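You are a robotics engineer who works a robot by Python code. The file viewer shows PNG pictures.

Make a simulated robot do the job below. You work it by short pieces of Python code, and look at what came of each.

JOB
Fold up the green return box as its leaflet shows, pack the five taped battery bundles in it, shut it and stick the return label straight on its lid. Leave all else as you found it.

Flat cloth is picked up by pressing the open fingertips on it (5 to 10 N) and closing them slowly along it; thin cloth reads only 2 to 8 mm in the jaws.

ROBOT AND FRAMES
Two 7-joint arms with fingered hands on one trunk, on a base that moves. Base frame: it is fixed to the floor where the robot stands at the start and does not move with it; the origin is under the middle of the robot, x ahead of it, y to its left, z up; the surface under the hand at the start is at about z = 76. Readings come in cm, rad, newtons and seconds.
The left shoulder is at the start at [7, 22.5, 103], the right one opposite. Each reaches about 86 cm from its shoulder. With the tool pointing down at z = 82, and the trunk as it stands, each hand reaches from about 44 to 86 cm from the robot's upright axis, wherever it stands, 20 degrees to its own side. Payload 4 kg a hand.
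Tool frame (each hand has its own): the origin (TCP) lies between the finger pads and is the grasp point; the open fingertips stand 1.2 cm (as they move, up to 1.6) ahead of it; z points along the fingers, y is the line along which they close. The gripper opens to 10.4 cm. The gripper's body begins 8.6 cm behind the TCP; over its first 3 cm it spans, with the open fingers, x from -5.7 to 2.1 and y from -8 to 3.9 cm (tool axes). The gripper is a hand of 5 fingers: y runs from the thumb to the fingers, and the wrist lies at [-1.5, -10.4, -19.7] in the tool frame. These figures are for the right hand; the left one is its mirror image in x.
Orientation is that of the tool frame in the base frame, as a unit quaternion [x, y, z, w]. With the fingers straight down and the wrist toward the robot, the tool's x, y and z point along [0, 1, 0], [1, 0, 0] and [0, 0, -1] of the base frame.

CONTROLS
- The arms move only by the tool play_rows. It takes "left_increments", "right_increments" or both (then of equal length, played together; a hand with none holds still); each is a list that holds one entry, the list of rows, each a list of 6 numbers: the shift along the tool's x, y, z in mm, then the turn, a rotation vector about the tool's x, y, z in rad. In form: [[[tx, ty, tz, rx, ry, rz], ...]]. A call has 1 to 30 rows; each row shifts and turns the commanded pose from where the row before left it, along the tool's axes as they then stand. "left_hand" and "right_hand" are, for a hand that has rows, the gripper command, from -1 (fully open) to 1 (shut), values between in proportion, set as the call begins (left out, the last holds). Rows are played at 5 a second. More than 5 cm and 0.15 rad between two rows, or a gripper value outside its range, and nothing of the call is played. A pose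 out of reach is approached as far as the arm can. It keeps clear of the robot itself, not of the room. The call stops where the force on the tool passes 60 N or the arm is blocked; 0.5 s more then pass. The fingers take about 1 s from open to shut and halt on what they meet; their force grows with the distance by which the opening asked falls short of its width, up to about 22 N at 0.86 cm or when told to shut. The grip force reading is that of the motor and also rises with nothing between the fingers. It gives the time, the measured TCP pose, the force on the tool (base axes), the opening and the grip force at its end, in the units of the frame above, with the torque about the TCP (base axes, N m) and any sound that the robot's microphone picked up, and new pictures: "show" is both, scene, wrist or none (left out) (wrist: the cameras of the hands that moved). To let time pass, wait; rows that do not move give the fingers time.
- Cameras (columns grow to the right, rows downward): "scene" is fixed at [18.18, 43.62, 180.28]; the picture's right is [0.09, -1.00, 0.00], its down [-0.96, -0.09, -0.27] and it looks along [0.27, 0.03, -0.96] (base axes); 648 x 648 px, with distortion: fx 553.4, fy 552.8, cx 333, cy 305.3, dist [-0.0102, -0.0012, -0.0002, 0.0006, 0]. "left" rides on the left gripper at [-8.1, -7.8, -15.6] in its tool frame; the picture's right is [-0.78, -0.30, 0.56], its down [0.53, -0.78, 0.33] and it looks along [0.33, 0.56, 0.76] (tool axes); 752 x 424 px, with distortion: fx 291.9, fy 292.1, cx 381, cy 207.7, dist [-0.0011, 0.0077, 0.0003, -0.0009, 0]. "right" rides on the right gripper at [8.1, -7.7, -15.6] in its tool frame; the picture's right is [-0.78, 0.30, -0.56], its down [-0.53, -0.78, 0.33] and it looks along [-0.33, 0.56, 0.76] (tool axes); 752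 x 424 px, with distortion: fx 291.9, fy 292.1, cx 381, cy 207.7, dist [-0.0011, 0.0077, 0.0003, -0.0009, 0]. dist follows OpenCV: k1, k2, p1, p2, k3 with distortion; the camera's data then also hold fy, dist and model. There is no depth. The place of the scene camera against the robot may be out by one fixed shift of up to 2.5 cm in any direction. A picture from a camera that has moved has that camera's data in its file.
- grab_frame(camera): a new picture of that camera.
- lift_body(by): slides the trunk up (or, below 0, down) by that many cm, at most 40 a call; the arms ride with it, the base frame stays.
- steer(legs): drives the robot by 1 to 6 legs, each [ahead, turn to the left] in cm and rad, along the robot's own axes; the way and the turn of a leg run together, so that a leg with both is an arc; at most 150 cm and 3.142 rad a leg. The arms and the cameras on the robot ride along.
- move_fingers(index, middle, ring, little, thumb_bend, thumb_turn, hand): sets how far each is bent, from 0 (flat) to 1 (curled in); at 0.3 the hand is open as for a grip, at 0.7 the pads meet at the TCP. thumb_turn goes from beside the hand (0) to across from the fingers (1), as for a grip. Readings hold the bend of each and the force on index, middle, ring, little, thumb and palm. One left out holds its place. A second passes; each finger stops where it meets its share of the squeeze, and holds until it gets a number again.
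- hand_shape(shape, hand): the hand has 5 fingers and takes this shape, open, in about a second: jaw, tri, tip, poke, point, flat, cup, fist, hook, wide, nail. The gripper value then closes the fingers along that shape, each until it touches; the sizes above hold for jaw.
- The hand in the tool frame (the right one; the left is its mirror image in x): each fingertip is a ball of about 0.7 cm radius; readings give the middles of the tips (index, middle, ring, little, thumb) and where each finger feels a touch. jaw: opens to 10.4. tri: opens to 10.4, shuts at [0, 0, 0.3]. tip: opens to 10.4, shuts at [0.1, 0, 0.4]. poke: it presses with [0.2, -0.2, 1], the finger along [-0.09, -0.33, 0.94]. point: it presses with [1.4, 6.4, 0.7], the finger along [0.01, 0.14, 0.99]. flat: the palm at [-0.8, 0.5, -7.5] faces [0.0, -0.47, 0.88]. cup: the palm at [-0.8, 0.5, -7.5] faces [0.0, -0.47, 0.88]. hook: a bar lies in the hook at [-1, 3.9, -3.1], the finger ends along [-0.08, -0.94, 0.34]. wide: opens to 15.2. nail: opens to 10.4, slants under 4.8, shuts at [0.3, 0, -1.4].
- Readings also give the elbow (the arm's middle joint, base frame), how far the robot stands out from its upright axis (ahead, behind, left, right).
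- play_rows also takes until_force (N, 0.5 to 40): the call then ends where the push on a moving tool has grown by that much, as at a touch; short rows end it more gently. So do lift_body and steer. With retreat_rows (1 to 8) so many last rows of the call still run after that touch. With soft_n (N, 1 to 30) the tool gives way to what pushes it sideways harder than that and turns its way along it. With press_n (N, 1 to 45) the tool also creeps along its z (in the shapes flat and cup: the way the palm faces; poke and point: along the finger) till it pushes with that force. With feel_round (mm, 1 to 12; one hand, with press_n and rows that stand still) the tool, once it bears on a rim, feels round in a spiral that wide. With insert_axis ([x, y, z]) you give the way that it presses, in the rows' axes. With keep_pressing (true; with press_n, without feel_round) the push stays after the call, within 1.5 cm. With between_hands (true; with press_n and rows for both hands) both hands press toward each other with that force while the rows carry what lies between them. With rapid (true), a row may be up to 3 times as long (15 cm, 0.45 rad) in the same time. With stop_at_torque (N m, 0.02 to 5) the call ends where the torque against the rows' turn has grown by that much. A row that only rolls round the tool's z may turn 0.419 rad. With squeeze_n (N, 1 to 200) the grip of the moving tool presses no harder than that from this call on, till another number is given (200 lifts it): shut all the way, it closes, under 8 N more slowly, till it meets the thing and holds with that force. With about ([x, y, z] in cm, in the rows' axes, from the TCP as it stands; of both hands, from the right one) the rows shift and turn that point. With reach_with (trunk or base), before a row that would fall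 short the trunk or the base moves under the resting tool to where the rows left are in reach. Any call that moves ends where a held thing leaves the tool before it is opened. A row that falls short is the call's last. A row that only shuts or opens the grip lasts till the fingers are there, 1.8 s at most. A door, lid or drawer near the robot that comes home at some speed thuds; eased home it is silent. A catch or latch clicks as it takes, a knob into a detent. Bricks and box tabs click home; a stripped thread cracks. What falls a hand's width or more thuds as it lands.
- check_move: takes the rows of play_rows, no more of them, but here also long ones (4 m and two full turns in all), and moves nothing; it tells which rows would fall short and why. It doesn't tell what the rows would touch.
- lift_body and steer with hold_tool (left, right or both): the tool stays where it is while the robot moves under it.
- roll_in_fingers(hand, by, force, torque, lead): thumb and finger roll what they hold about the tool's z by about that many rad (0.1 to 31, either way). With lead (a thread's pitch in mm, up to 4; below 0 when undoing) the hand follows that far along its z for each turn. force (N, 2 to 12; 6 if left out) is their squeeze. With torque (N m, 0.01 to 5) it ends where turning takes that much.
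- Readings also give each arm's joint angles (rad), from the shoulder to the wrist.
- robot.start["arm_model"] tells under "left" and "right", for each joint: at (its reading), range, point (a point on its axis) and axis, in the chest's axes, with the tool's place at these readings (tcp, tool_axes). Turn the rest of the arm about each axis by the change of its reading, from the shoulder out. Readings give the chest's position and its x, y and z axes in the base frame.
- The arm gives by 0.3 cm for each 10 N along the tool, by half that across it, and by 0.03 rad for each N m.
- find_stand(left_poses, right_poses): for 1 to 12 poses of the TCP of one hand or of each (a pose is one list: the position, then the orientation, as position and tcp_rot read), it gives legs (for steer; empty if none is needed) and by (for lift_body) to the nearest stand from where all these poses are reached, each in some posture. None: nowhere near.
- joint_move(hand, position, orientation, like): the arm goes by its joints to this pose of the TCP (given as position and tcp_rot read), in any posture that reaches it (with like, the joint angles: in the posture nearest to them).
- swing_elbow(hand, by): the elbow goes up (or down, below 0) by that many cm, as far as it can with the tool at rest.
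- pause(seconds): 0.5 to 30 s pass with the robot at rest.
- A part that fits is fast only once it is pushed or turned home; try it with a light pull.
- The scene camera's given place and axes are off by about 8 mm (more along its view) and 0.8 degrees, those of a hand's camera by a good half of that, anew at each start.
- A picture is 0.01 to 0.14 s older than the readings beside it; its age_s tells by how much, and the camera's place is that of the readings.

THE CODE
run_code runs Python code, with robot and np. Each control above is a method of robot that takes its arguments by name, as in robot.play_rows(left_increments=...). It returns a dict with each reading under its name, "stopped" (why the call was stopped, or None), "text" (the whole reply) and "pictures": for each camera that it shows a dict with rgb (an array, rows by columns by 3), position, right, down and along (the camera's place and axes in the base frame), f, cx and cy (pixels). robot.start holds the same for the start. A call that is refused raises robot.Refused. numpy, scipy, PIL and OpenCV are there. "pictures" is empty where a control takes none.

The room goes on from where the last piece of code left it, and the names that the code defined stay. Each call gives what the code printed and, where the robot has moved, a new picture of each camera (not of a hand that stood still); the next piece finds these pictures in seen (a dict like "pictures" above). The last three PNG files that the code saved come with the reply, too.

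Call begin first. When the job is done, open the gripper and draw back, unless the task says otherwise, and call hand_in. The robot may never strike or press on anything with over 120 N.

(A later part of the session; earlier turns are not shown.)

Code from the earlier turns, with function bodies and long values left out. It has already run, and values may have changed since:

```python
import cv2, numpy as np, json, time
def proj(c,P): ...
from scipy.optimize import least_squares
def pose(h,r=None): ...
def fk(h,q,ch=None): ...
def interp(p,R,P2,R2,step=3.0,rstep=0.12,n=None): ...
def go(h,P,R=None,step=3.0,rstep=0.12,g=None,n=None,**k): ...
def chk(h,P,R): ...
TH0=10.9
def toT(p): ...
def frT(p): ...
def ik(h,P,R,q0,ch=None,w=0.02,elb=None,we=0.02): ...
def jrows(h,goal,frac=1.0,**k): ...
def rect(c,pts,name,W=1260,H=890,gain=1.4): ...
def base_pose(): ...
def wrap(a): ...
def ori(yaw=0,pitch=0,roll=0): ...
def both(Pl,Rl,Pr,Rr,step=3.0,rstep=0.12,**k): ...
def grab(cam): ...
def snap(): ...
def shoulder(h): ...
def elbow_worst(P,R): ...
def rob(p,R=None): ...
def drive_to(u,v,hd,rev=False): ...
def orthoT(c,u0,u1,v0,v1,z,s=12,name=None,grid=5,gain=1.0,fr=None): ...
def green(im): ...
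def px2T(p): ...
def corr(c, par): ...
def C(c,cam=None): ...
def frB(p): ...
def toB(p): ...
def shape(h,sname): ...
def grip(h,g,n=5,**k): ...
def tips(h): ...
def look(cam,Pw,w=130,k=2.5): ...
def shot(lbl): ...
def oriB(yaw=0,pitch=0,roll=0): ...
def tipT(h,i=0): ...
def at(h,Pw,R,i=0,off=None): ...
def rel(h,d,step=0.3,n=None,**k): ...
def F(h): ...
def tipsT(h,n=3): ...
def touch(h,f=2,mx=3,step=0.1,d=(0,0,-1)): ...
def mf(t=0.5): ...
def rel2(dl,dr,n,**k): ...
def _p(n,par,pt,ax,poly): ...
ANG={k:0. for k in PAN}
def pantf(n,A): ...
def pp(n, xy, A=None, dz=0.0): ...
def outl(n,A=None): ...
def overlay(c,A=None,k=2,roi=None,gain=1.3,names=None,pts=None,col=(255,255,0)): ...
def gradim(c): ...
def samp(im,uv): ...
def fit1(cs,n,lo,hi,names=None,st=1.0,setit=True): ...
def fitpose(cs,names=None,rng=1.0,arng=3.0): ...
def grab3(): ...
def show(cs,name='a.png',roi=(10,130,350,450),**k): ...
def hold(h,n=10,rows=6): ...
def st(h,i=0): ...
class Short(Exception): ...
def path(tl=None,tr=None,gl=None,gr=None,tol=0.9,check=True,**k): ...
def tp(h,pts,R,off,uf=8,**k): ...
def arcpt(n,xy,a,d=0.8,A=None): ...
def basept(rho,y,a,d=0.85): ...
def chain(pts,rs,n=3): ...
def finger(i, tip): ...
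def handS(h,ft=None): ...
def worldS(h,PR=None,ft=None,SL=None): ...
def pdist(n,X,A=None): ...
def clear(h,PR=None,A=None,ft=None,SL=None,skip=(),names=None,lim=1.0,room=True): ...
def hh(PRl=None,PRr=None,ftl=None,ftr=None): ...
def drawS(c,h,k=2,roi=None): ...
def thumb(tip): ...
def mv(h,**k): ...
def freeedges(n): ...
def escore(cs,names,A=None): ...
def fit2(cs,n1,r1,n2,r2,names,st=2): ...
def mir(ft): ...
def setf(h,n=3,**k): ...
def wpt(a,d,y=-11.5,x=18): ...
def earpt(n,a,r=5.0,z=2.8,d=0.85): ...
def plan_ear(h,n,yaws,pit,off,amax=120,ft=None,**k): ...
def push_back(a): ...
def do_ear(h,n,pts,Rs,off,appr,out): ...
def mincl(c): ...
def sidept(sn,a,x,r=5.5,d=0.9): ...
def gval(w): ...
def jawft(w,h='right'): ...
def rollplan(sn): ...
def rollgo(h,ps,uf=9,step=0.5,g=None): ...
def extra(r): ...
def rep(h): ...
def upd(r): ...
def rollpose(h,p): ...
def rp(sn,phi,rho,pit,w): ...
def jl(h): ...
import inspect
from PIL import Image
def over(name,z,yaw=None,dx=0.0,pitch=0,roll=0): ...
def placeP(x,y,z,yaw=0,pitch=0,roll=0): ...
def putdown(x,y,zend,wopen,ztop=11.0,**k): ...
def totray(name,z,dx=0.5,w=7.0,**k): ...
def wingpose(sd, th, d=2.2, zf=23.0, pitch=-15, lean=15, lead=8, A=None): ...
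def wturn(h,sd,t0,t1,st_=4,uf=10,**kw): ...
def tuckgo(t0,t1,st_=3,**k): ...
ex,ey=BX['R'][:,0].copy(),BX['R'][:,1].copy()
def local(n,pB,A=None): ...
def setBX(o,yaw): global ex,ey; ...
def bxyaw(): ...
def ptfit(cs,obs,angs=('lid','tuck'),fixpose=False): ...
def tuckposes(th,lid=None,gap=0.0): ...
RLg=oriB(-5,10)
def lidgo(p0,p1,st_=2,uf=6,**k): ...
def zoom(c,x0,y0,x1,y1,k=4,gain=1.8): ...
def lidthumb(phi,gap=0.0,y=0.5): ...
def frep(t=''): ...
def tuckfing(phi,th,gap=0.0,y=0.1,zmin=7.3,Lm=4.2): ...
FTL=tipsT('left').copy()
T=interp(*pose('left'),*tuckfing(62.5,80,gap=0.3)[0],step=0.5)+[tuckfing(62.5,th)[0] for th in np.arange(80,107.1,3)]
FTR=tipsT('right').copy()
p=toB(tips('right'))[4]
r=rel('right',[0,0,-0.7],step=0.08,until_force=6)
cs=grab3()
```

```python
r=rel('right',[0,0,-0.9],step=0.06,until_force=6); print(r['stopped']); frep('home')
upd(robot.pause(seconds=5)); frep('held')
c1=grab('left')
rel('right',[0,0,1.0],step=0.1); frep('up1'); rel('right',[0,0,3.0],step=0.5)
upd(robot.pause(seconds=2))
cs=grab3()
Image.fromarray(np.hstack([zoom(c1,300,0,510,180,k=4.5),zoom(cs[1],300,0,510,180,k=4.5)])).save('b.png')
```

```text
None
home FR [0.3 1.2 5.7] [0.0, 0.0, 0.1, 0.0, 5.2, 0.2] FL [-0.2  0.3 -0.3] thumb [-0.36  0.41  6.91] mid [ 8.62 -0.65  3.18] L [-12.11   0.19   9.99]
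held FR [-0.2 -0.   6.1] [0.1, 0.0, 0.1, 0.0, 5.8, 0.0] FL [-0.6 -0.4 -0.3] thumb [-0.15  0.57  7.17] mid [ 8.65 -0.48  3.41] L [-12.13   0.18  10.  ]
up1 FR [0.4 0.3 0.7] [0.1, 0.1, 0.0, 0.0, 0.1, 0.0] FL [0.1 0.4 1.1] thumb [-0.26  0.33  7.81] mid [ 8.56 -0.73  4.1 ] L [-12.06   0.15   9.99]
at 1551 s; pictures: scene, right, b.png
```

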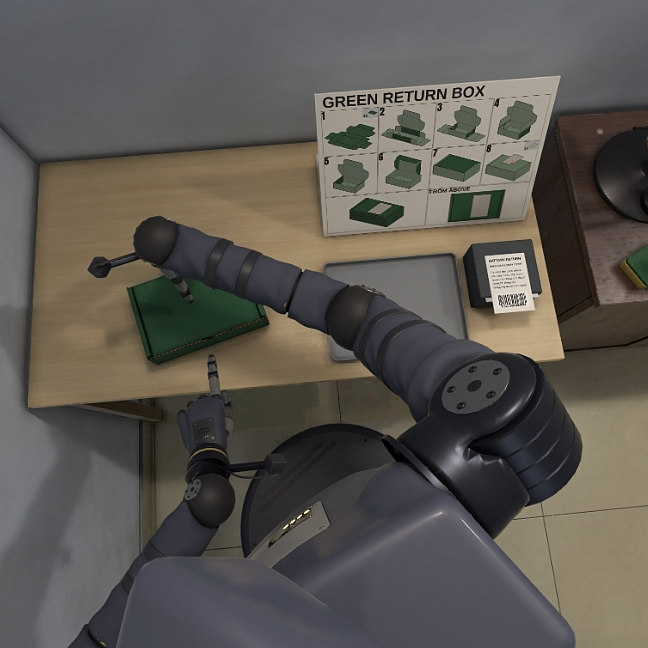

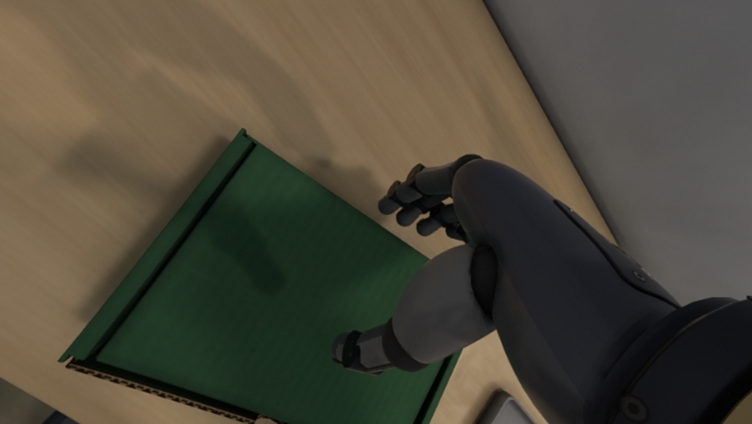

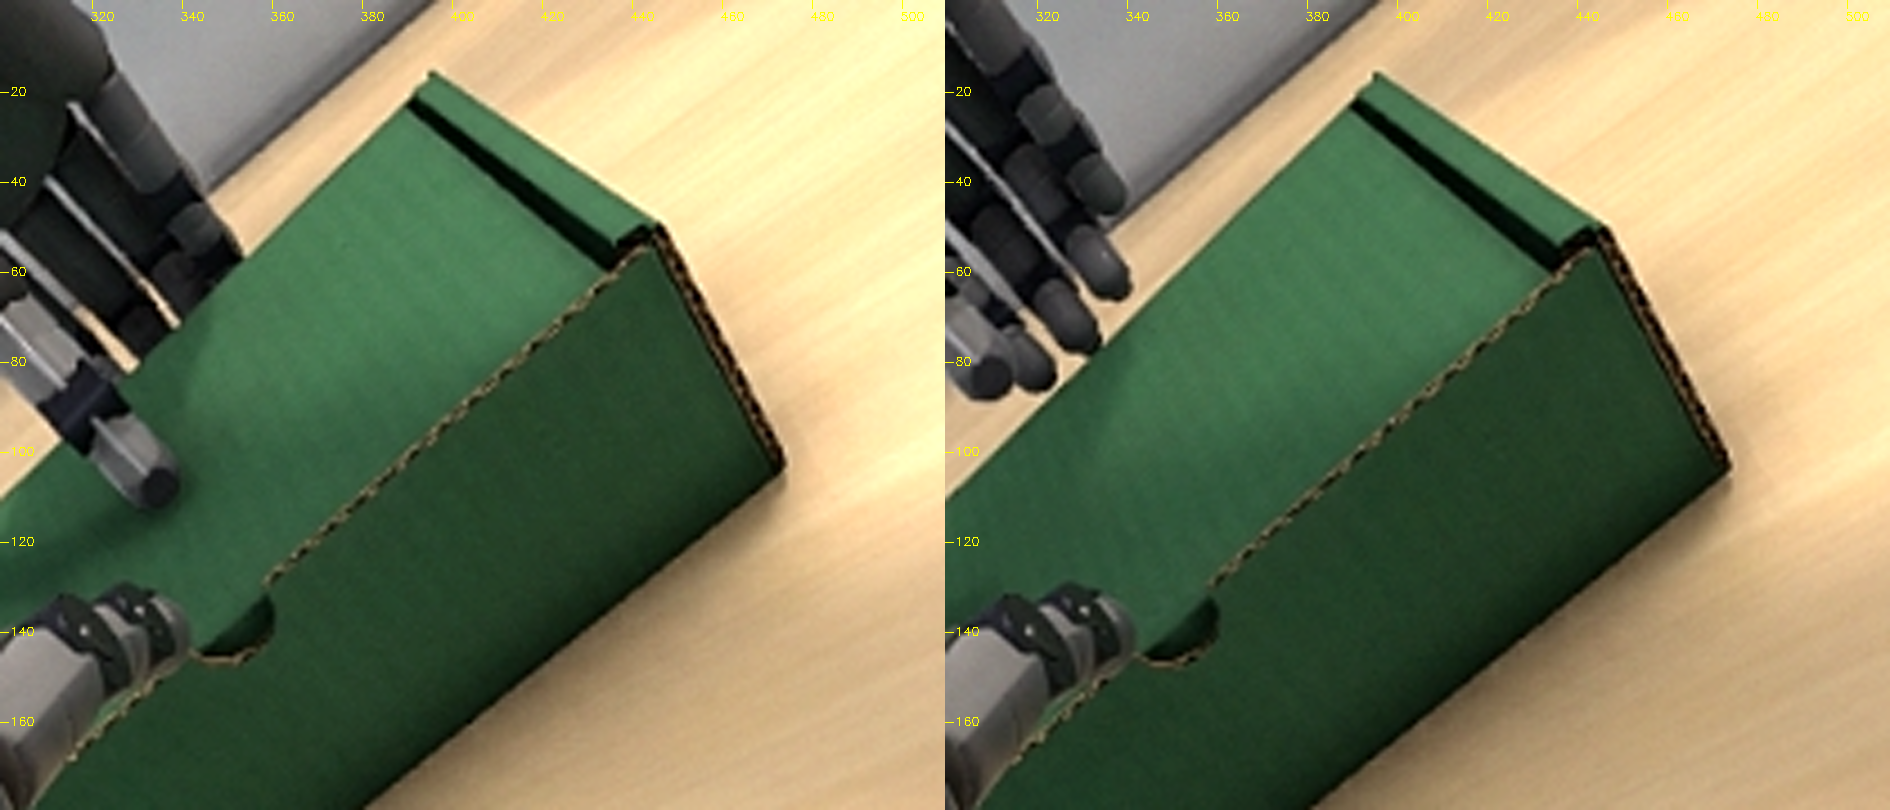

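```python
ANG.update(lid=92,tuck=88,back=90)
go('left',pose('left')[0]+np.array([0,0,8])-ex*3,RLg,step=2)
go('right',frB([2,-6,20]),oriB(0,-10))
go('right',frT([14,-66,22]),ori(10,0)); jl('right')
V=[]
for P_,R_ in [((14,-80,24),ori(-10,0)),((8,-84,18),ori(-35,10))]:
    print(chk('right',frT(P_),R_))
cs=grab3(); show(cs)
```

```text
right [-0.56  1.04 -0.    2.5   0.21 -1.38  1.26] elbT [ -3.18 -99.62  42.25]
right hand would fall short: row 1 (row 1: joint 4 at its end (1 is at the shoulder); short by 12.4 cm and 0.314 rad; the last pose is in reach with the trunk moved by 5.0 cm; with reach_with the robot looks for a place from which the rows are in reach)
right fingertips at the last pose, as now bent (base frame): [[55.3, 26.1, 99.5], [55.4, 24.4, 99.5], [55.4, 22.7, 99.9], [55.5, 21.3, 101.4], [45.7, 25.4, 99.6]]
right hand would fall short: row 1 (row 1: joint 4 at its end (1 is at the shoulder); short by 18.3 cm and 0.768 rad; another posture of the arm reaches the last pose; with reach_with the robot looks for a place from which the rows are in reach)
right fingertips at the last pose, as now bent (base frame): [[50.0, 19.0, 94.4], [49.4, 17.4, 94.4], [48.6, 15.9, 94.8], [47.9, 14.6, 96.3], [41.1, 22.3, 92.8]]
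at 1556 s; pictures: scene, right, left, a.png
```

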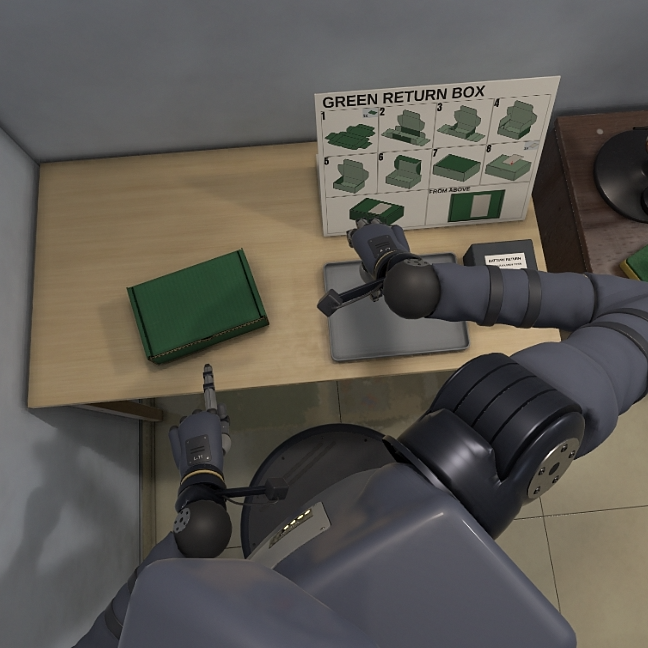

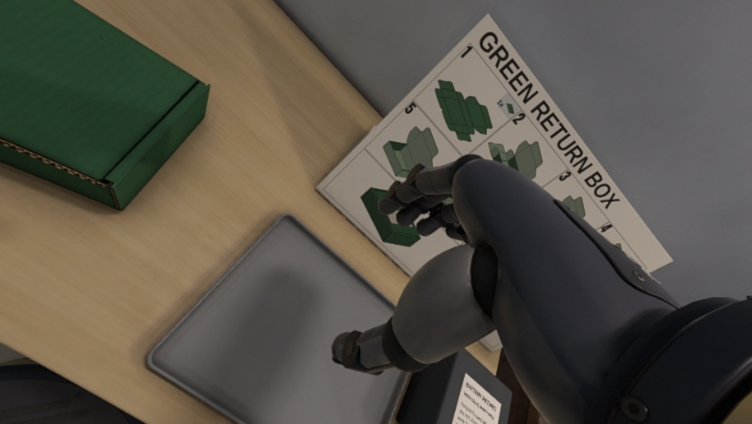

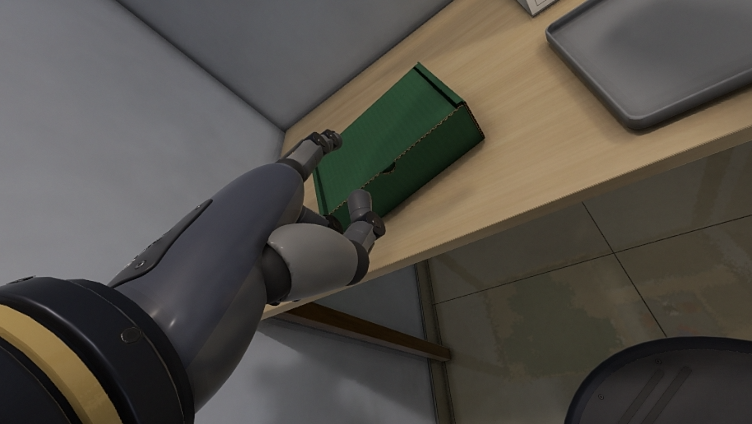

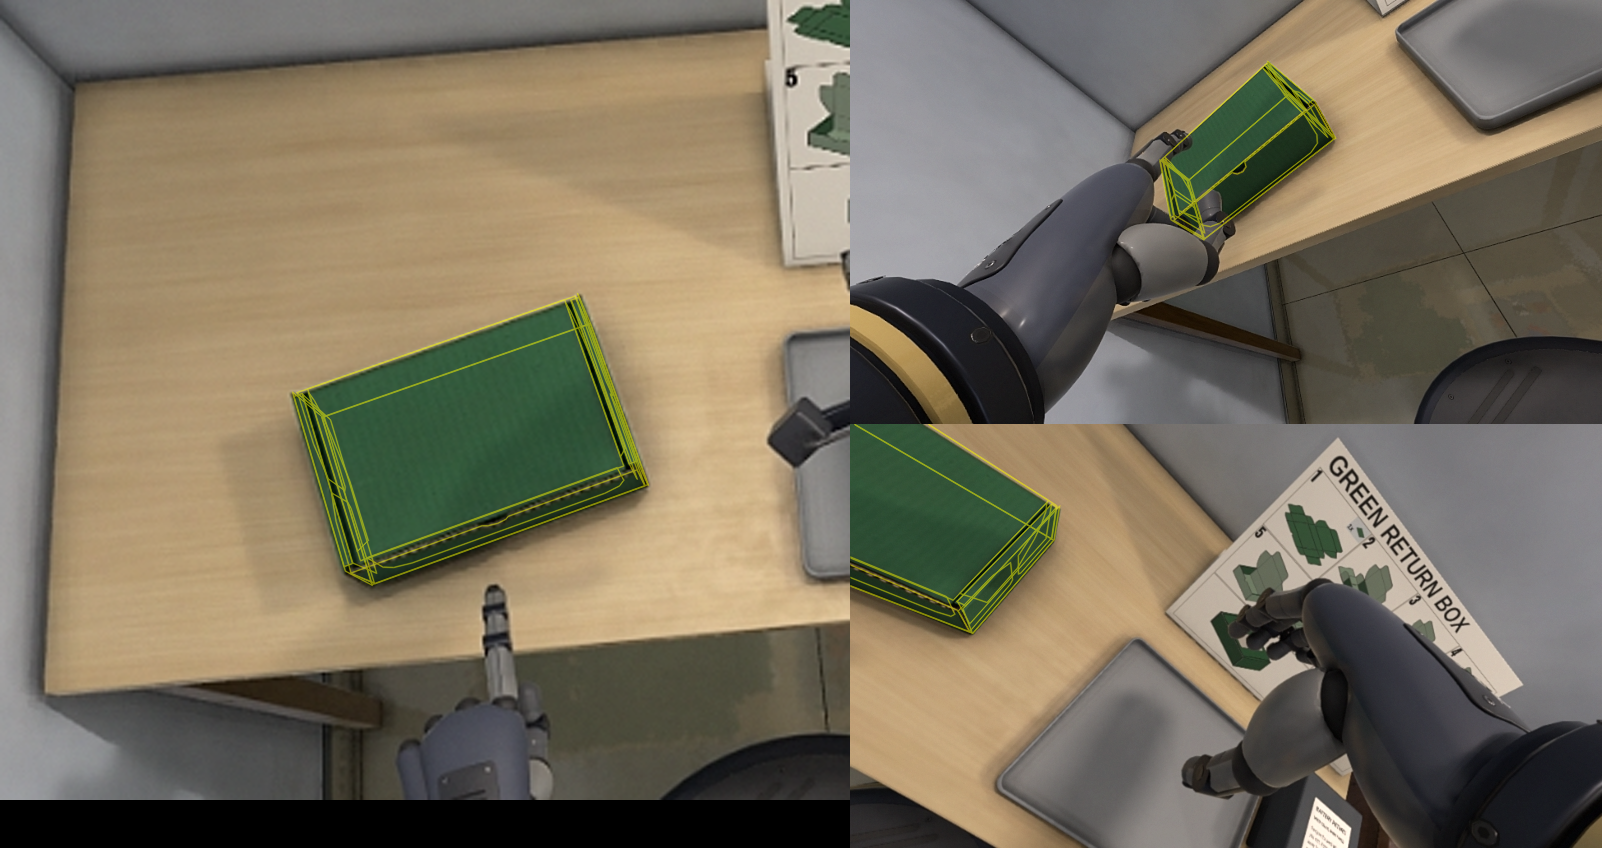

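```python
go('right',frT([12,-64,19]),ori(20,0))
upd(robot.swing_elbow(hand='right',by=-15)); upd(robot.swing_elbow(hand='left',by=-5)); jl('left'); jl('right')
r=upd(robot.steer(legs=[[-16,0],[0,float(np.radians(-22))]])); b,h=base_pose(); print(r['stopped'],toT(np.r_[b,0]),np.degrees(h)-TH0, r['stands out'])
print(toT(pose('right')[0]),toT(pose('left')[0])); jl('left'); jl('right')
cs=grab3(); show(cs)
```

```text
left [-0.15  0.42 -0.95  2.21 -0.35 -1.09  0.64] elbT [-50.13 -28.    27.04]
right [-0.43 -0.07  0.33  2.46  0.08 -1.38 -0.01] elbT [-24.31 -77.82  26.82]
None [-45.58 -67.39 -76.  ] 13.737185190625398 [39.8, 27.0, 42.1, 37.3]
[ -6.51 -89.49  18.96] [-15.79 -59.33  13.79]
left [-0.15  0.42 -0.95  2.21 -0.35 -1.09  0.64] elbT [-50.22 -32.88  26.98]
right [-0.44 -0.07  0.33  2.46  0.09 -1.38 -0.01] elbT [-45.63 -89.16  26.81]
at 1563 s; pictures: scene, right, left, a.png
```

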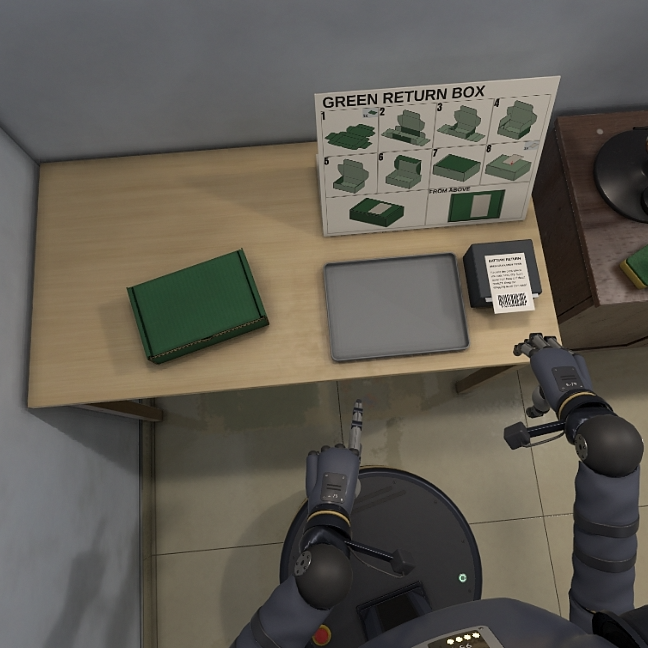

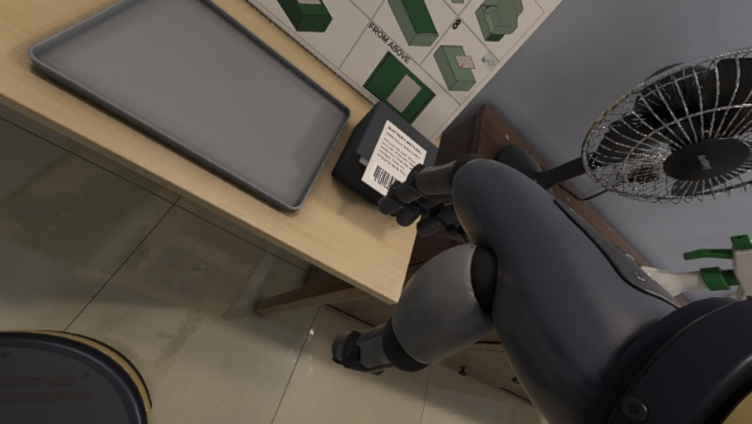

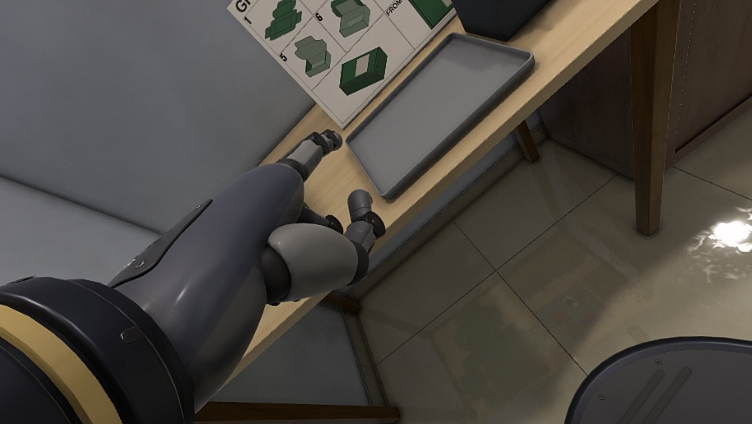

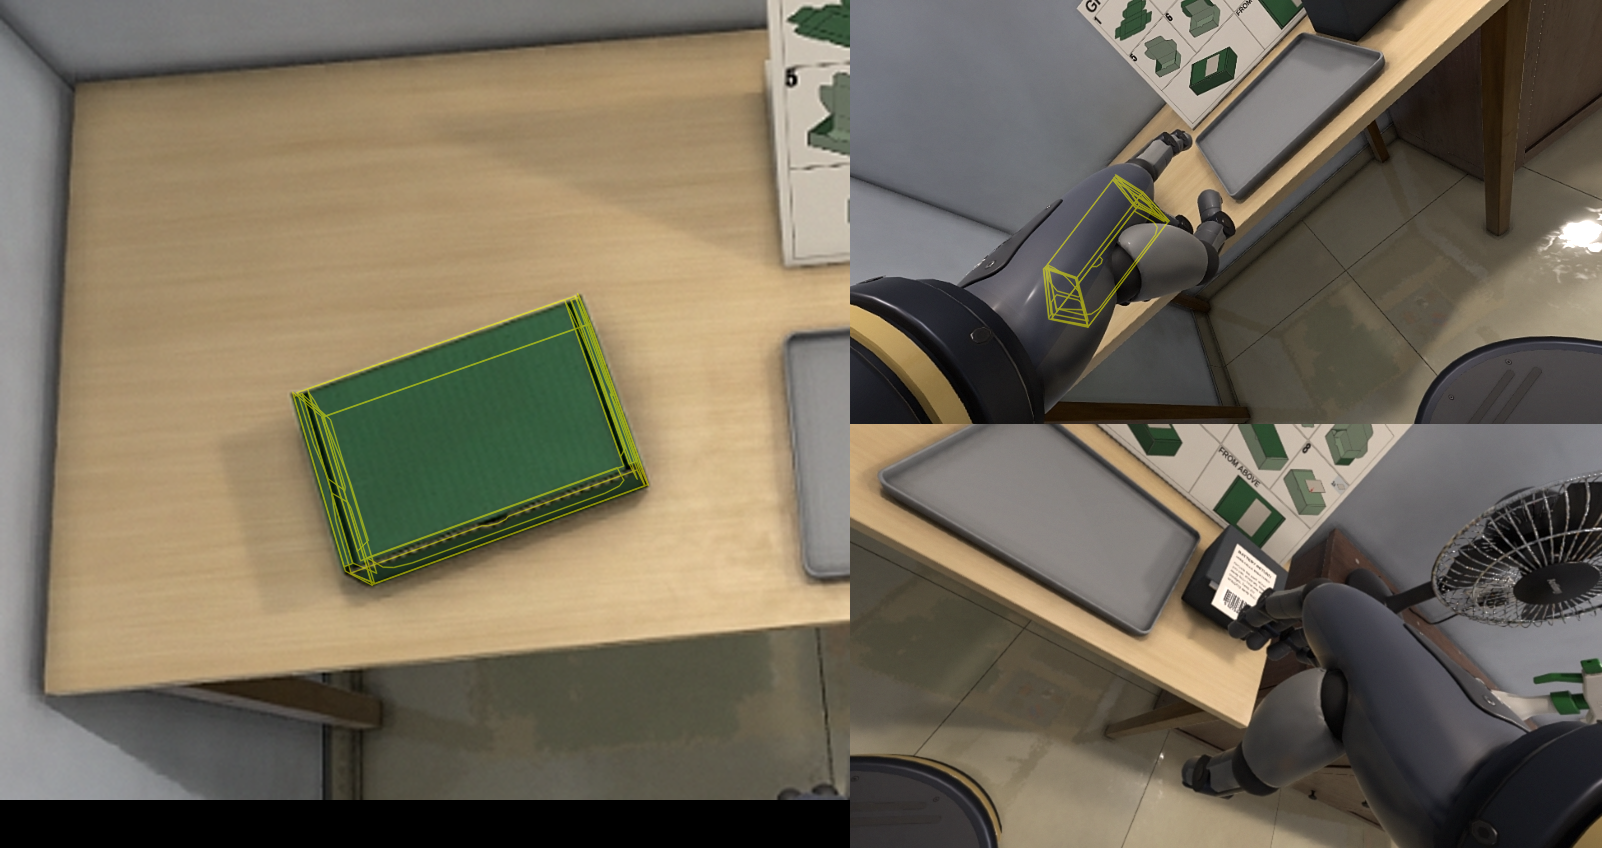

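```python
VL=[]
go('right',frT([8,-91,18]),ori(-15,0),g=gval(4)); jl('right'); VL.append(grab('right'))
go('right',frT([-2,-92,14]),ori(-15,30)); VL.append(grab('right'))
print(chk('right',frT([0,-96,12]),ori(-20,60)))
go('right',frT([0,-96,12]),ori(-20,60)); jl('right'); VL.append(grab('right'))
for c,n in zip(VL,'abc'): Image.fromarray(cv2.resize(c['rgb'][:330,100:520],None,fx=3.5,fy=3.5,interpolation=cv2.INTER_CUBIC)).save(n+'.png')
```

```text
right [-0.03  0.23  0.16  2.04 -0.01 -1.45  0.41] elbT [-30.51 -95.25  25.6 ]
every row is in reach
right fingertips at the last pose, as now bent (base frame): [[41.7, 7.2, 90.1], [41.5, 5.6, 90.2], [40.9, 3.9, 90.4], [39.8, 2.7, 91.2], [38.8, 7.1, 85.4]]
right [-0.56  0.23 -0.07  1.65 -2.05 -0.9   2.35] elbT [-46.7  -98.4   29.41]
at 1568 s; pictures: scene, right, a.png, b.png, c.png
```

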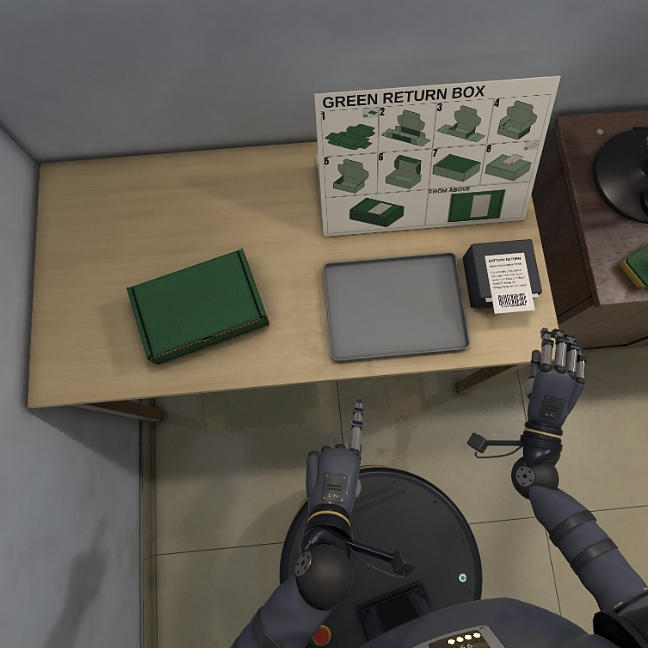

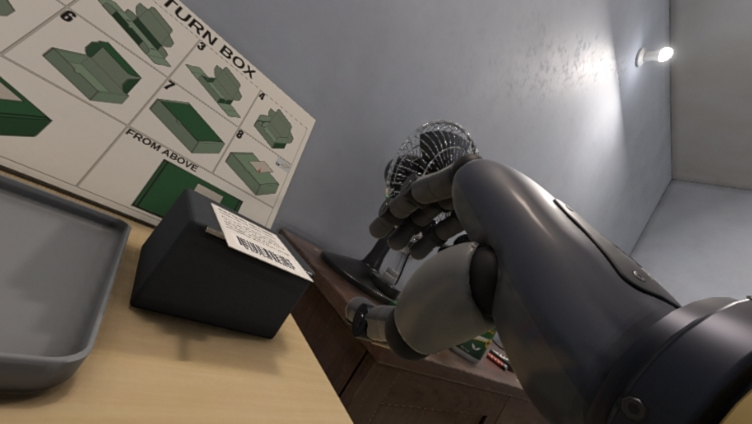

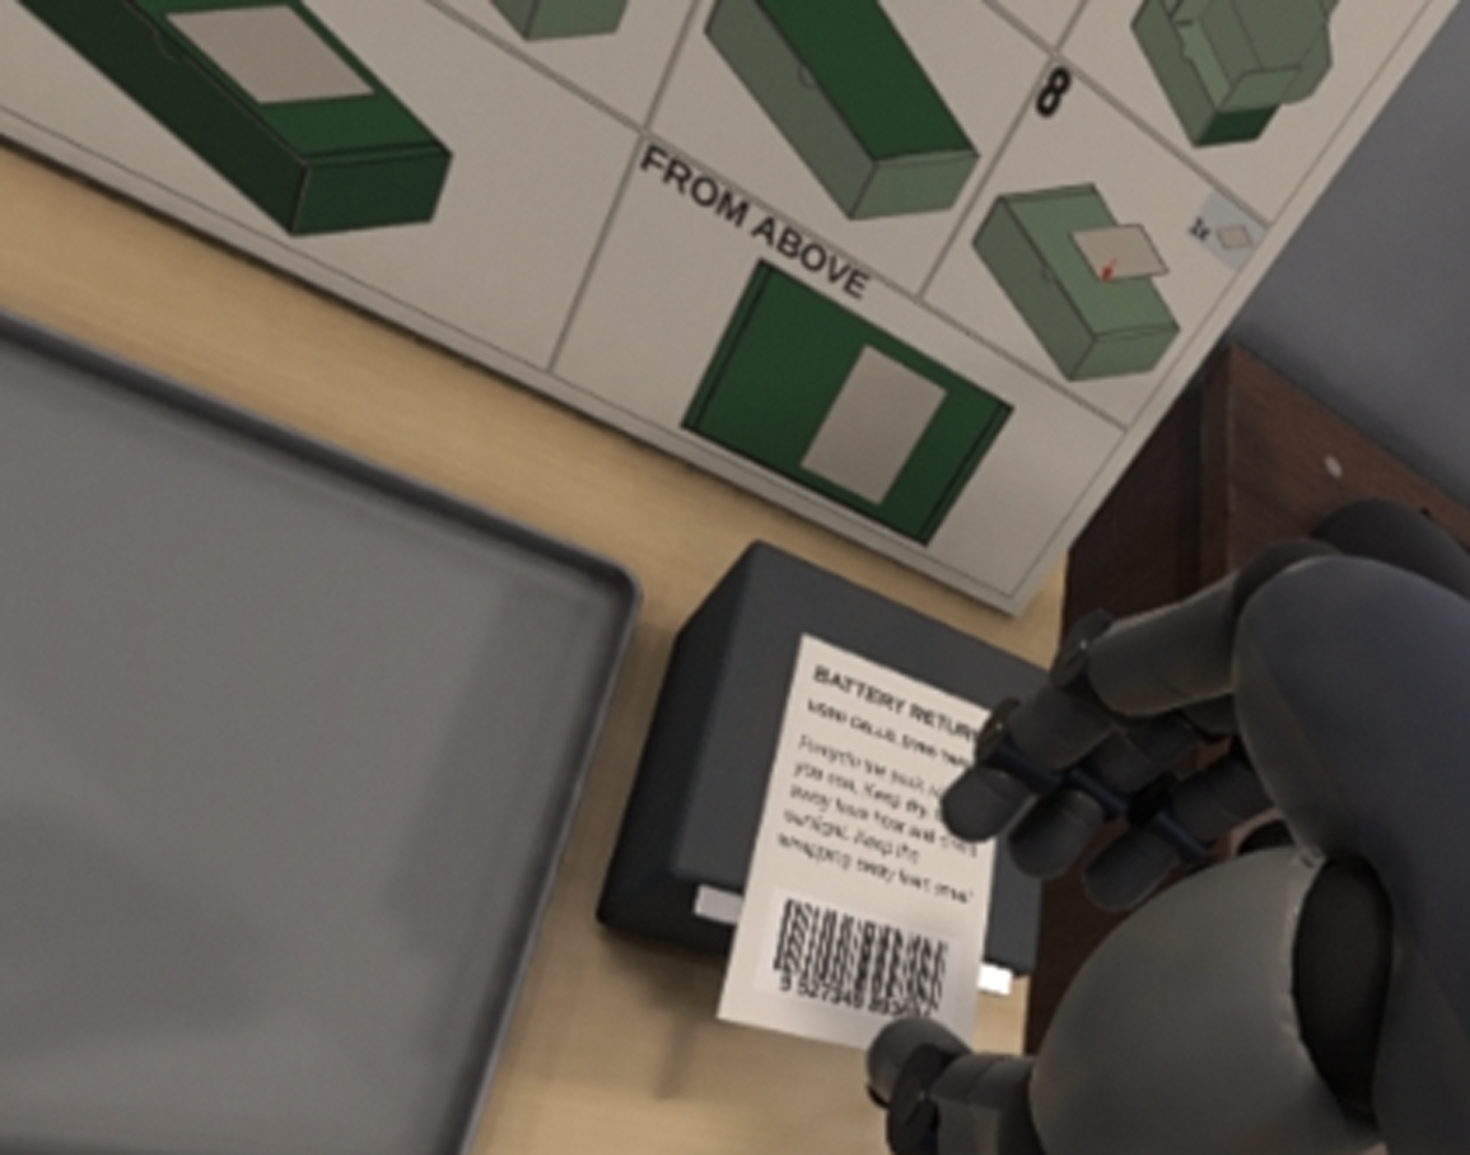

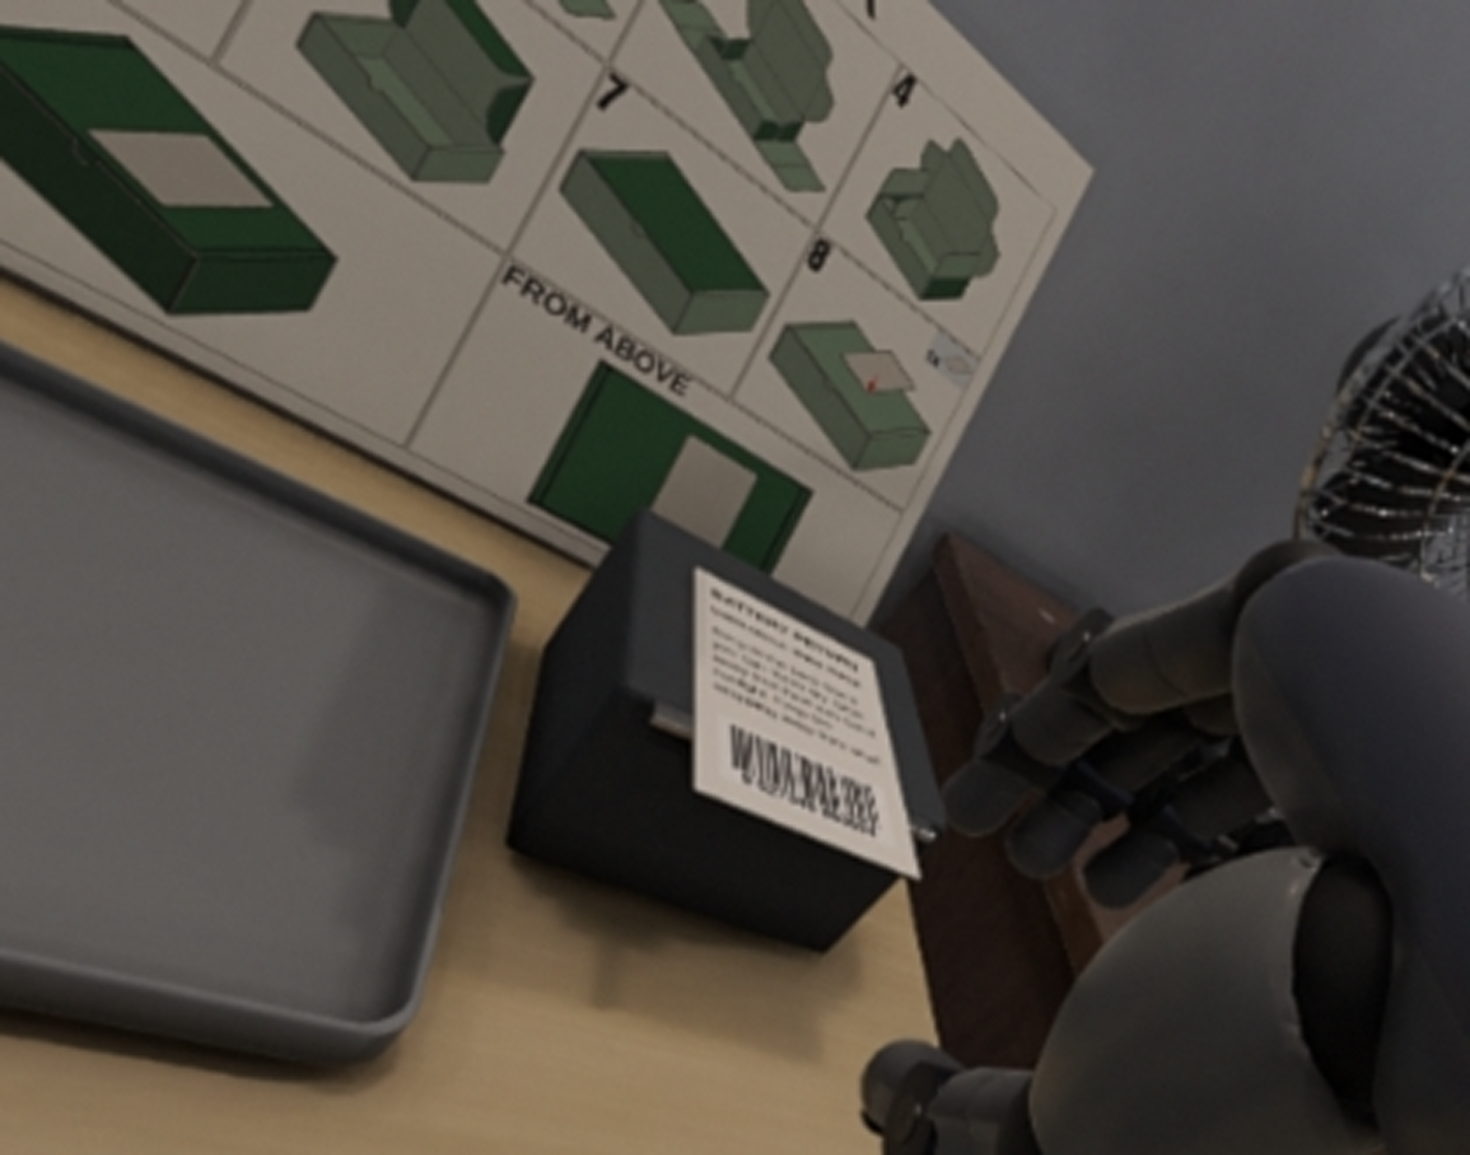

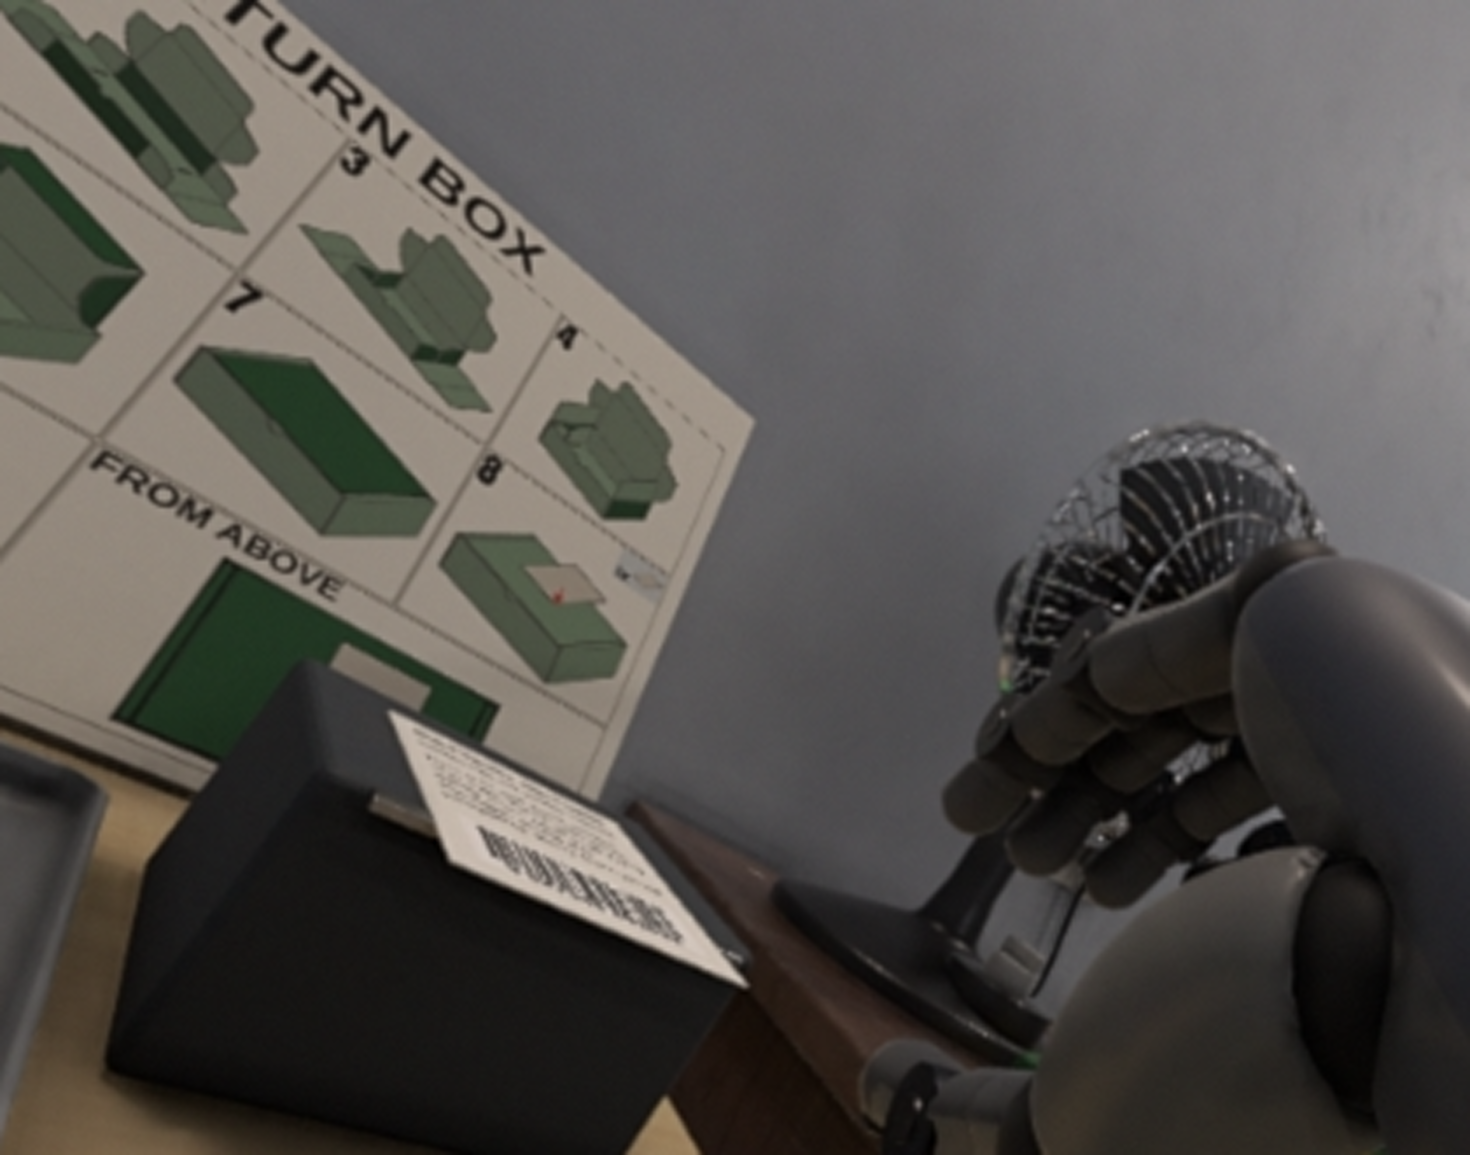

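```python
f=lambda X,Y:(100+(X+.5)/3.5-.5,(Y+.5)/3.5-.5)
sc=grab('scene'); CV=[C(c) for c in VL]+[C(sc)]
def triN(obs):
    s=least_squares(lambda p:np.concatenate([np.array(proj(CV[i],p)).reshape(2)-uv for i,uv in obs]),frT([10,-95,8]))
    return toT(s.x),np.abs(s.fun).max()
LC_={'nl':[(0,f(718,1018)),(1,f(694,791)),(2,f(449,863))],'nr':[(1,f(920,879)),(2,f(750,989)),(3,(534,310.5))],
 'fl':[(0,f(802,633)),(1,f(695,568)),(2,f(388,710))],'fr':[(1,f(872,660)),(2,f(614,823)),(3,(524,253))],
 'bar':[(0,f(696,912)),(1,f(652,725)),(2,f(369,812))],'foot':[(0,f(597,918)),(1,f(506,843)),(2,f(106,1065))]}
LBL={k:triN(v) for k,v in LC_.items()}
for k,v in LBL.items(): print(k,v)
H=cv2.getPerspectiveTransform(np.float32([[762,259],[1014,407],[926,546],[682,425]]),np.float32([[7.35,11.5],[7.35,-11.5],[-7.35,-11.5],[-7.35,11.5]]))
print(cv2.perspectiveTransform(np.float32([[[867,345],[947,392],[881,505],[800,465]]]),H))
z=LBL['nl'][0][2]
a=orthoT(CV[3],4,24,-104,-86,z,s=45,grid=1); b=orthoT(CV[1],4,24,-104,-86,z,s=45,grid=1)
Image.fromarray(np.hstack([a,b])).save('a.png')
```

```text
nl (array([  7.17, -90.42,   7.59]), np.float64(1.2617582060121322))
nr (array([  6.96, -97.97,   7.63]), np.float64(1.4828065581990018))
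fl (array([ 18.49, -90.58,   7.63]), np.float64(0.8522119523285596))
fr (array([ 18.38, -98.16,   7.63]), np.float64(1.0051678255281047))
bar (array([  9.72, -89.38,   7.2 ]), np.float64(1.105165882419442))
foot (array([ 10.63, -88.39,   0.31]), np.float64(1.365833110624493))
[[[ 5.69  1.67]
  [ 5.63 -5.88]
  [-5.79 -6.  ]
  [-5.86  1.75]]]
at 1568 s; pictures: a.png
```

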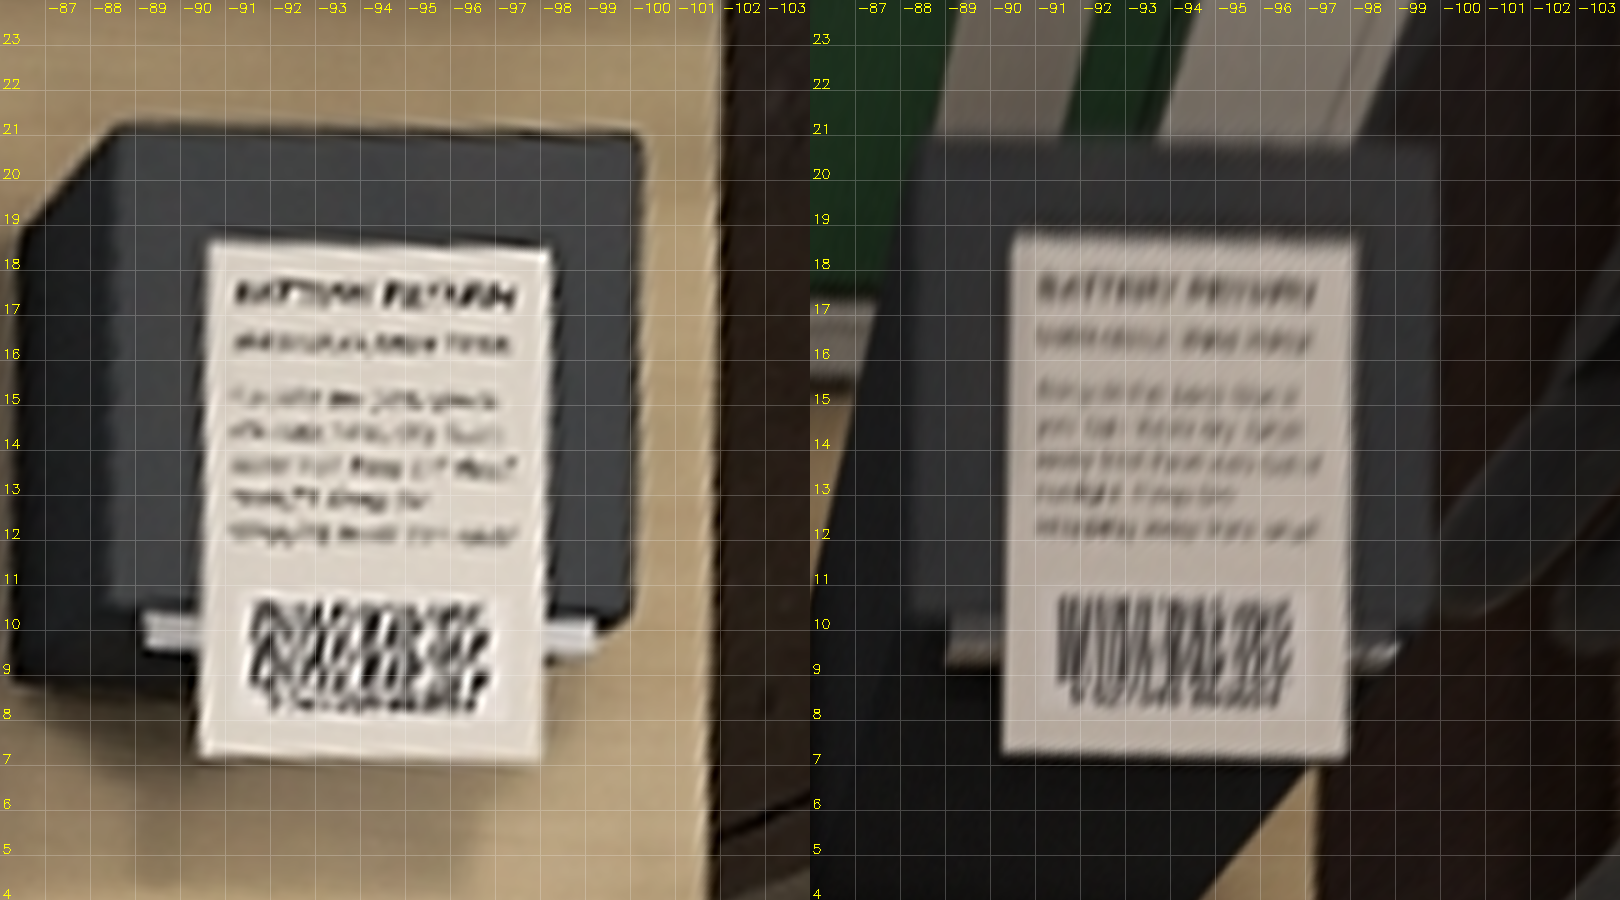

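```python
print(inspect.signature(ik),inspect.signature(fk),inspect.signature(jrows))
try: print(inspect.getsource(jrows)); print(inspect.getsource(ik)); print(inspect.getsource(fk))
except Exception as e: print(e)
go('right',frT([-6,-94,13]),ori(-5,35),step=2,rstep=0.08); go('right',frT([-11,-93,14]),ori(0,12),step=2,rstep=0.08); jl('right')
print(toT(tips('right'))[:,0].max(),toT(tips('left'))[:,0].max())
r=upd(robot.lift_body(by=-20)); print(r['stopped'],r['chest position'],toT(pose('right')[0]),toT(pose('left')[0])); jl('right')
```

```text
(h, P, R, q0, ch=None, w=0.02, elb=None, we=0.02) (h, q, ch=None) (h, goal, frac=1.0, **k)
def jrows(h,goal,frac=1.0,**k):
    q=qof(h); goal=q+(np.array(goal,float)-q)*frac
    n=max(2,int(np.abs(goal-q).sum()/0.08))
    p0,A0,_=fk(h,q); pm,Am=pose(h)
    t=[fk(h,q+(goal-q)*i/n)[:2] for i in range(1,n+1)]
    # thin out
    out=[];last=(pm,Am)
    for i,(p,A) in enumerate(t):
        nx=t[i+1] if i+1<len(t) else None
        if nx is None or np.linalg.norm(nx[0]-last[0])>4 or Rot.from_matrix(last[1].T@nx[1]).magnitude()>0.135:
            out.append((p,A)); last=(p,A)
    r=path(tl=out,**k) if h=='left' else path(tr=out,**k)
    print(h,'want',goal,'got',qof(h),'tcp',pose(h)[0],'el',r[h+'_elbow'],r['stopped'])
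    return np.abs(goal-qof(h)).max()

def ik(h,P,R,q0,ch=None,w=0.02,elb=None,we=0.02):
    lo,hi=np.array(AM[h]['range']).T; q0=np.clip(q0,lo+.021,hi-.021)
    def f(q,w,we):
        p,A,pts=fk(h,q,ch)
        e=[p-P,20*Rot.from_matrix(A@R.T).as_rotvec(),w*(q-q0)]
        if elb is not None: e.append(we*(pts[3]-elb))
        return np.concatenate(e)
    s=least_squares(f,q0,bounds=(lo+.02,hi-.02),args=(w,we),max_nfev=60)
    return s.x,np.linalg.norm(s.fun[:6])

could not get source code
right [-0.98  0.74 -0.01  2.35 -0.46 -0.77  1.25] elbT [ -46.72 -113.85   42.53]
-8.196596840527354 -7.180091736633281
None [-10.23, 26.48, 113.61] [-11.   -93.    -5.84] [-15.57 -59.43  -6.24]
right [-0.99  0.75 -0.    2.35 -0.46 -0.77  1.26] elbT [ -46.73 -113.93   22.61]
at 1574 s; pictures: scene, right, left
```

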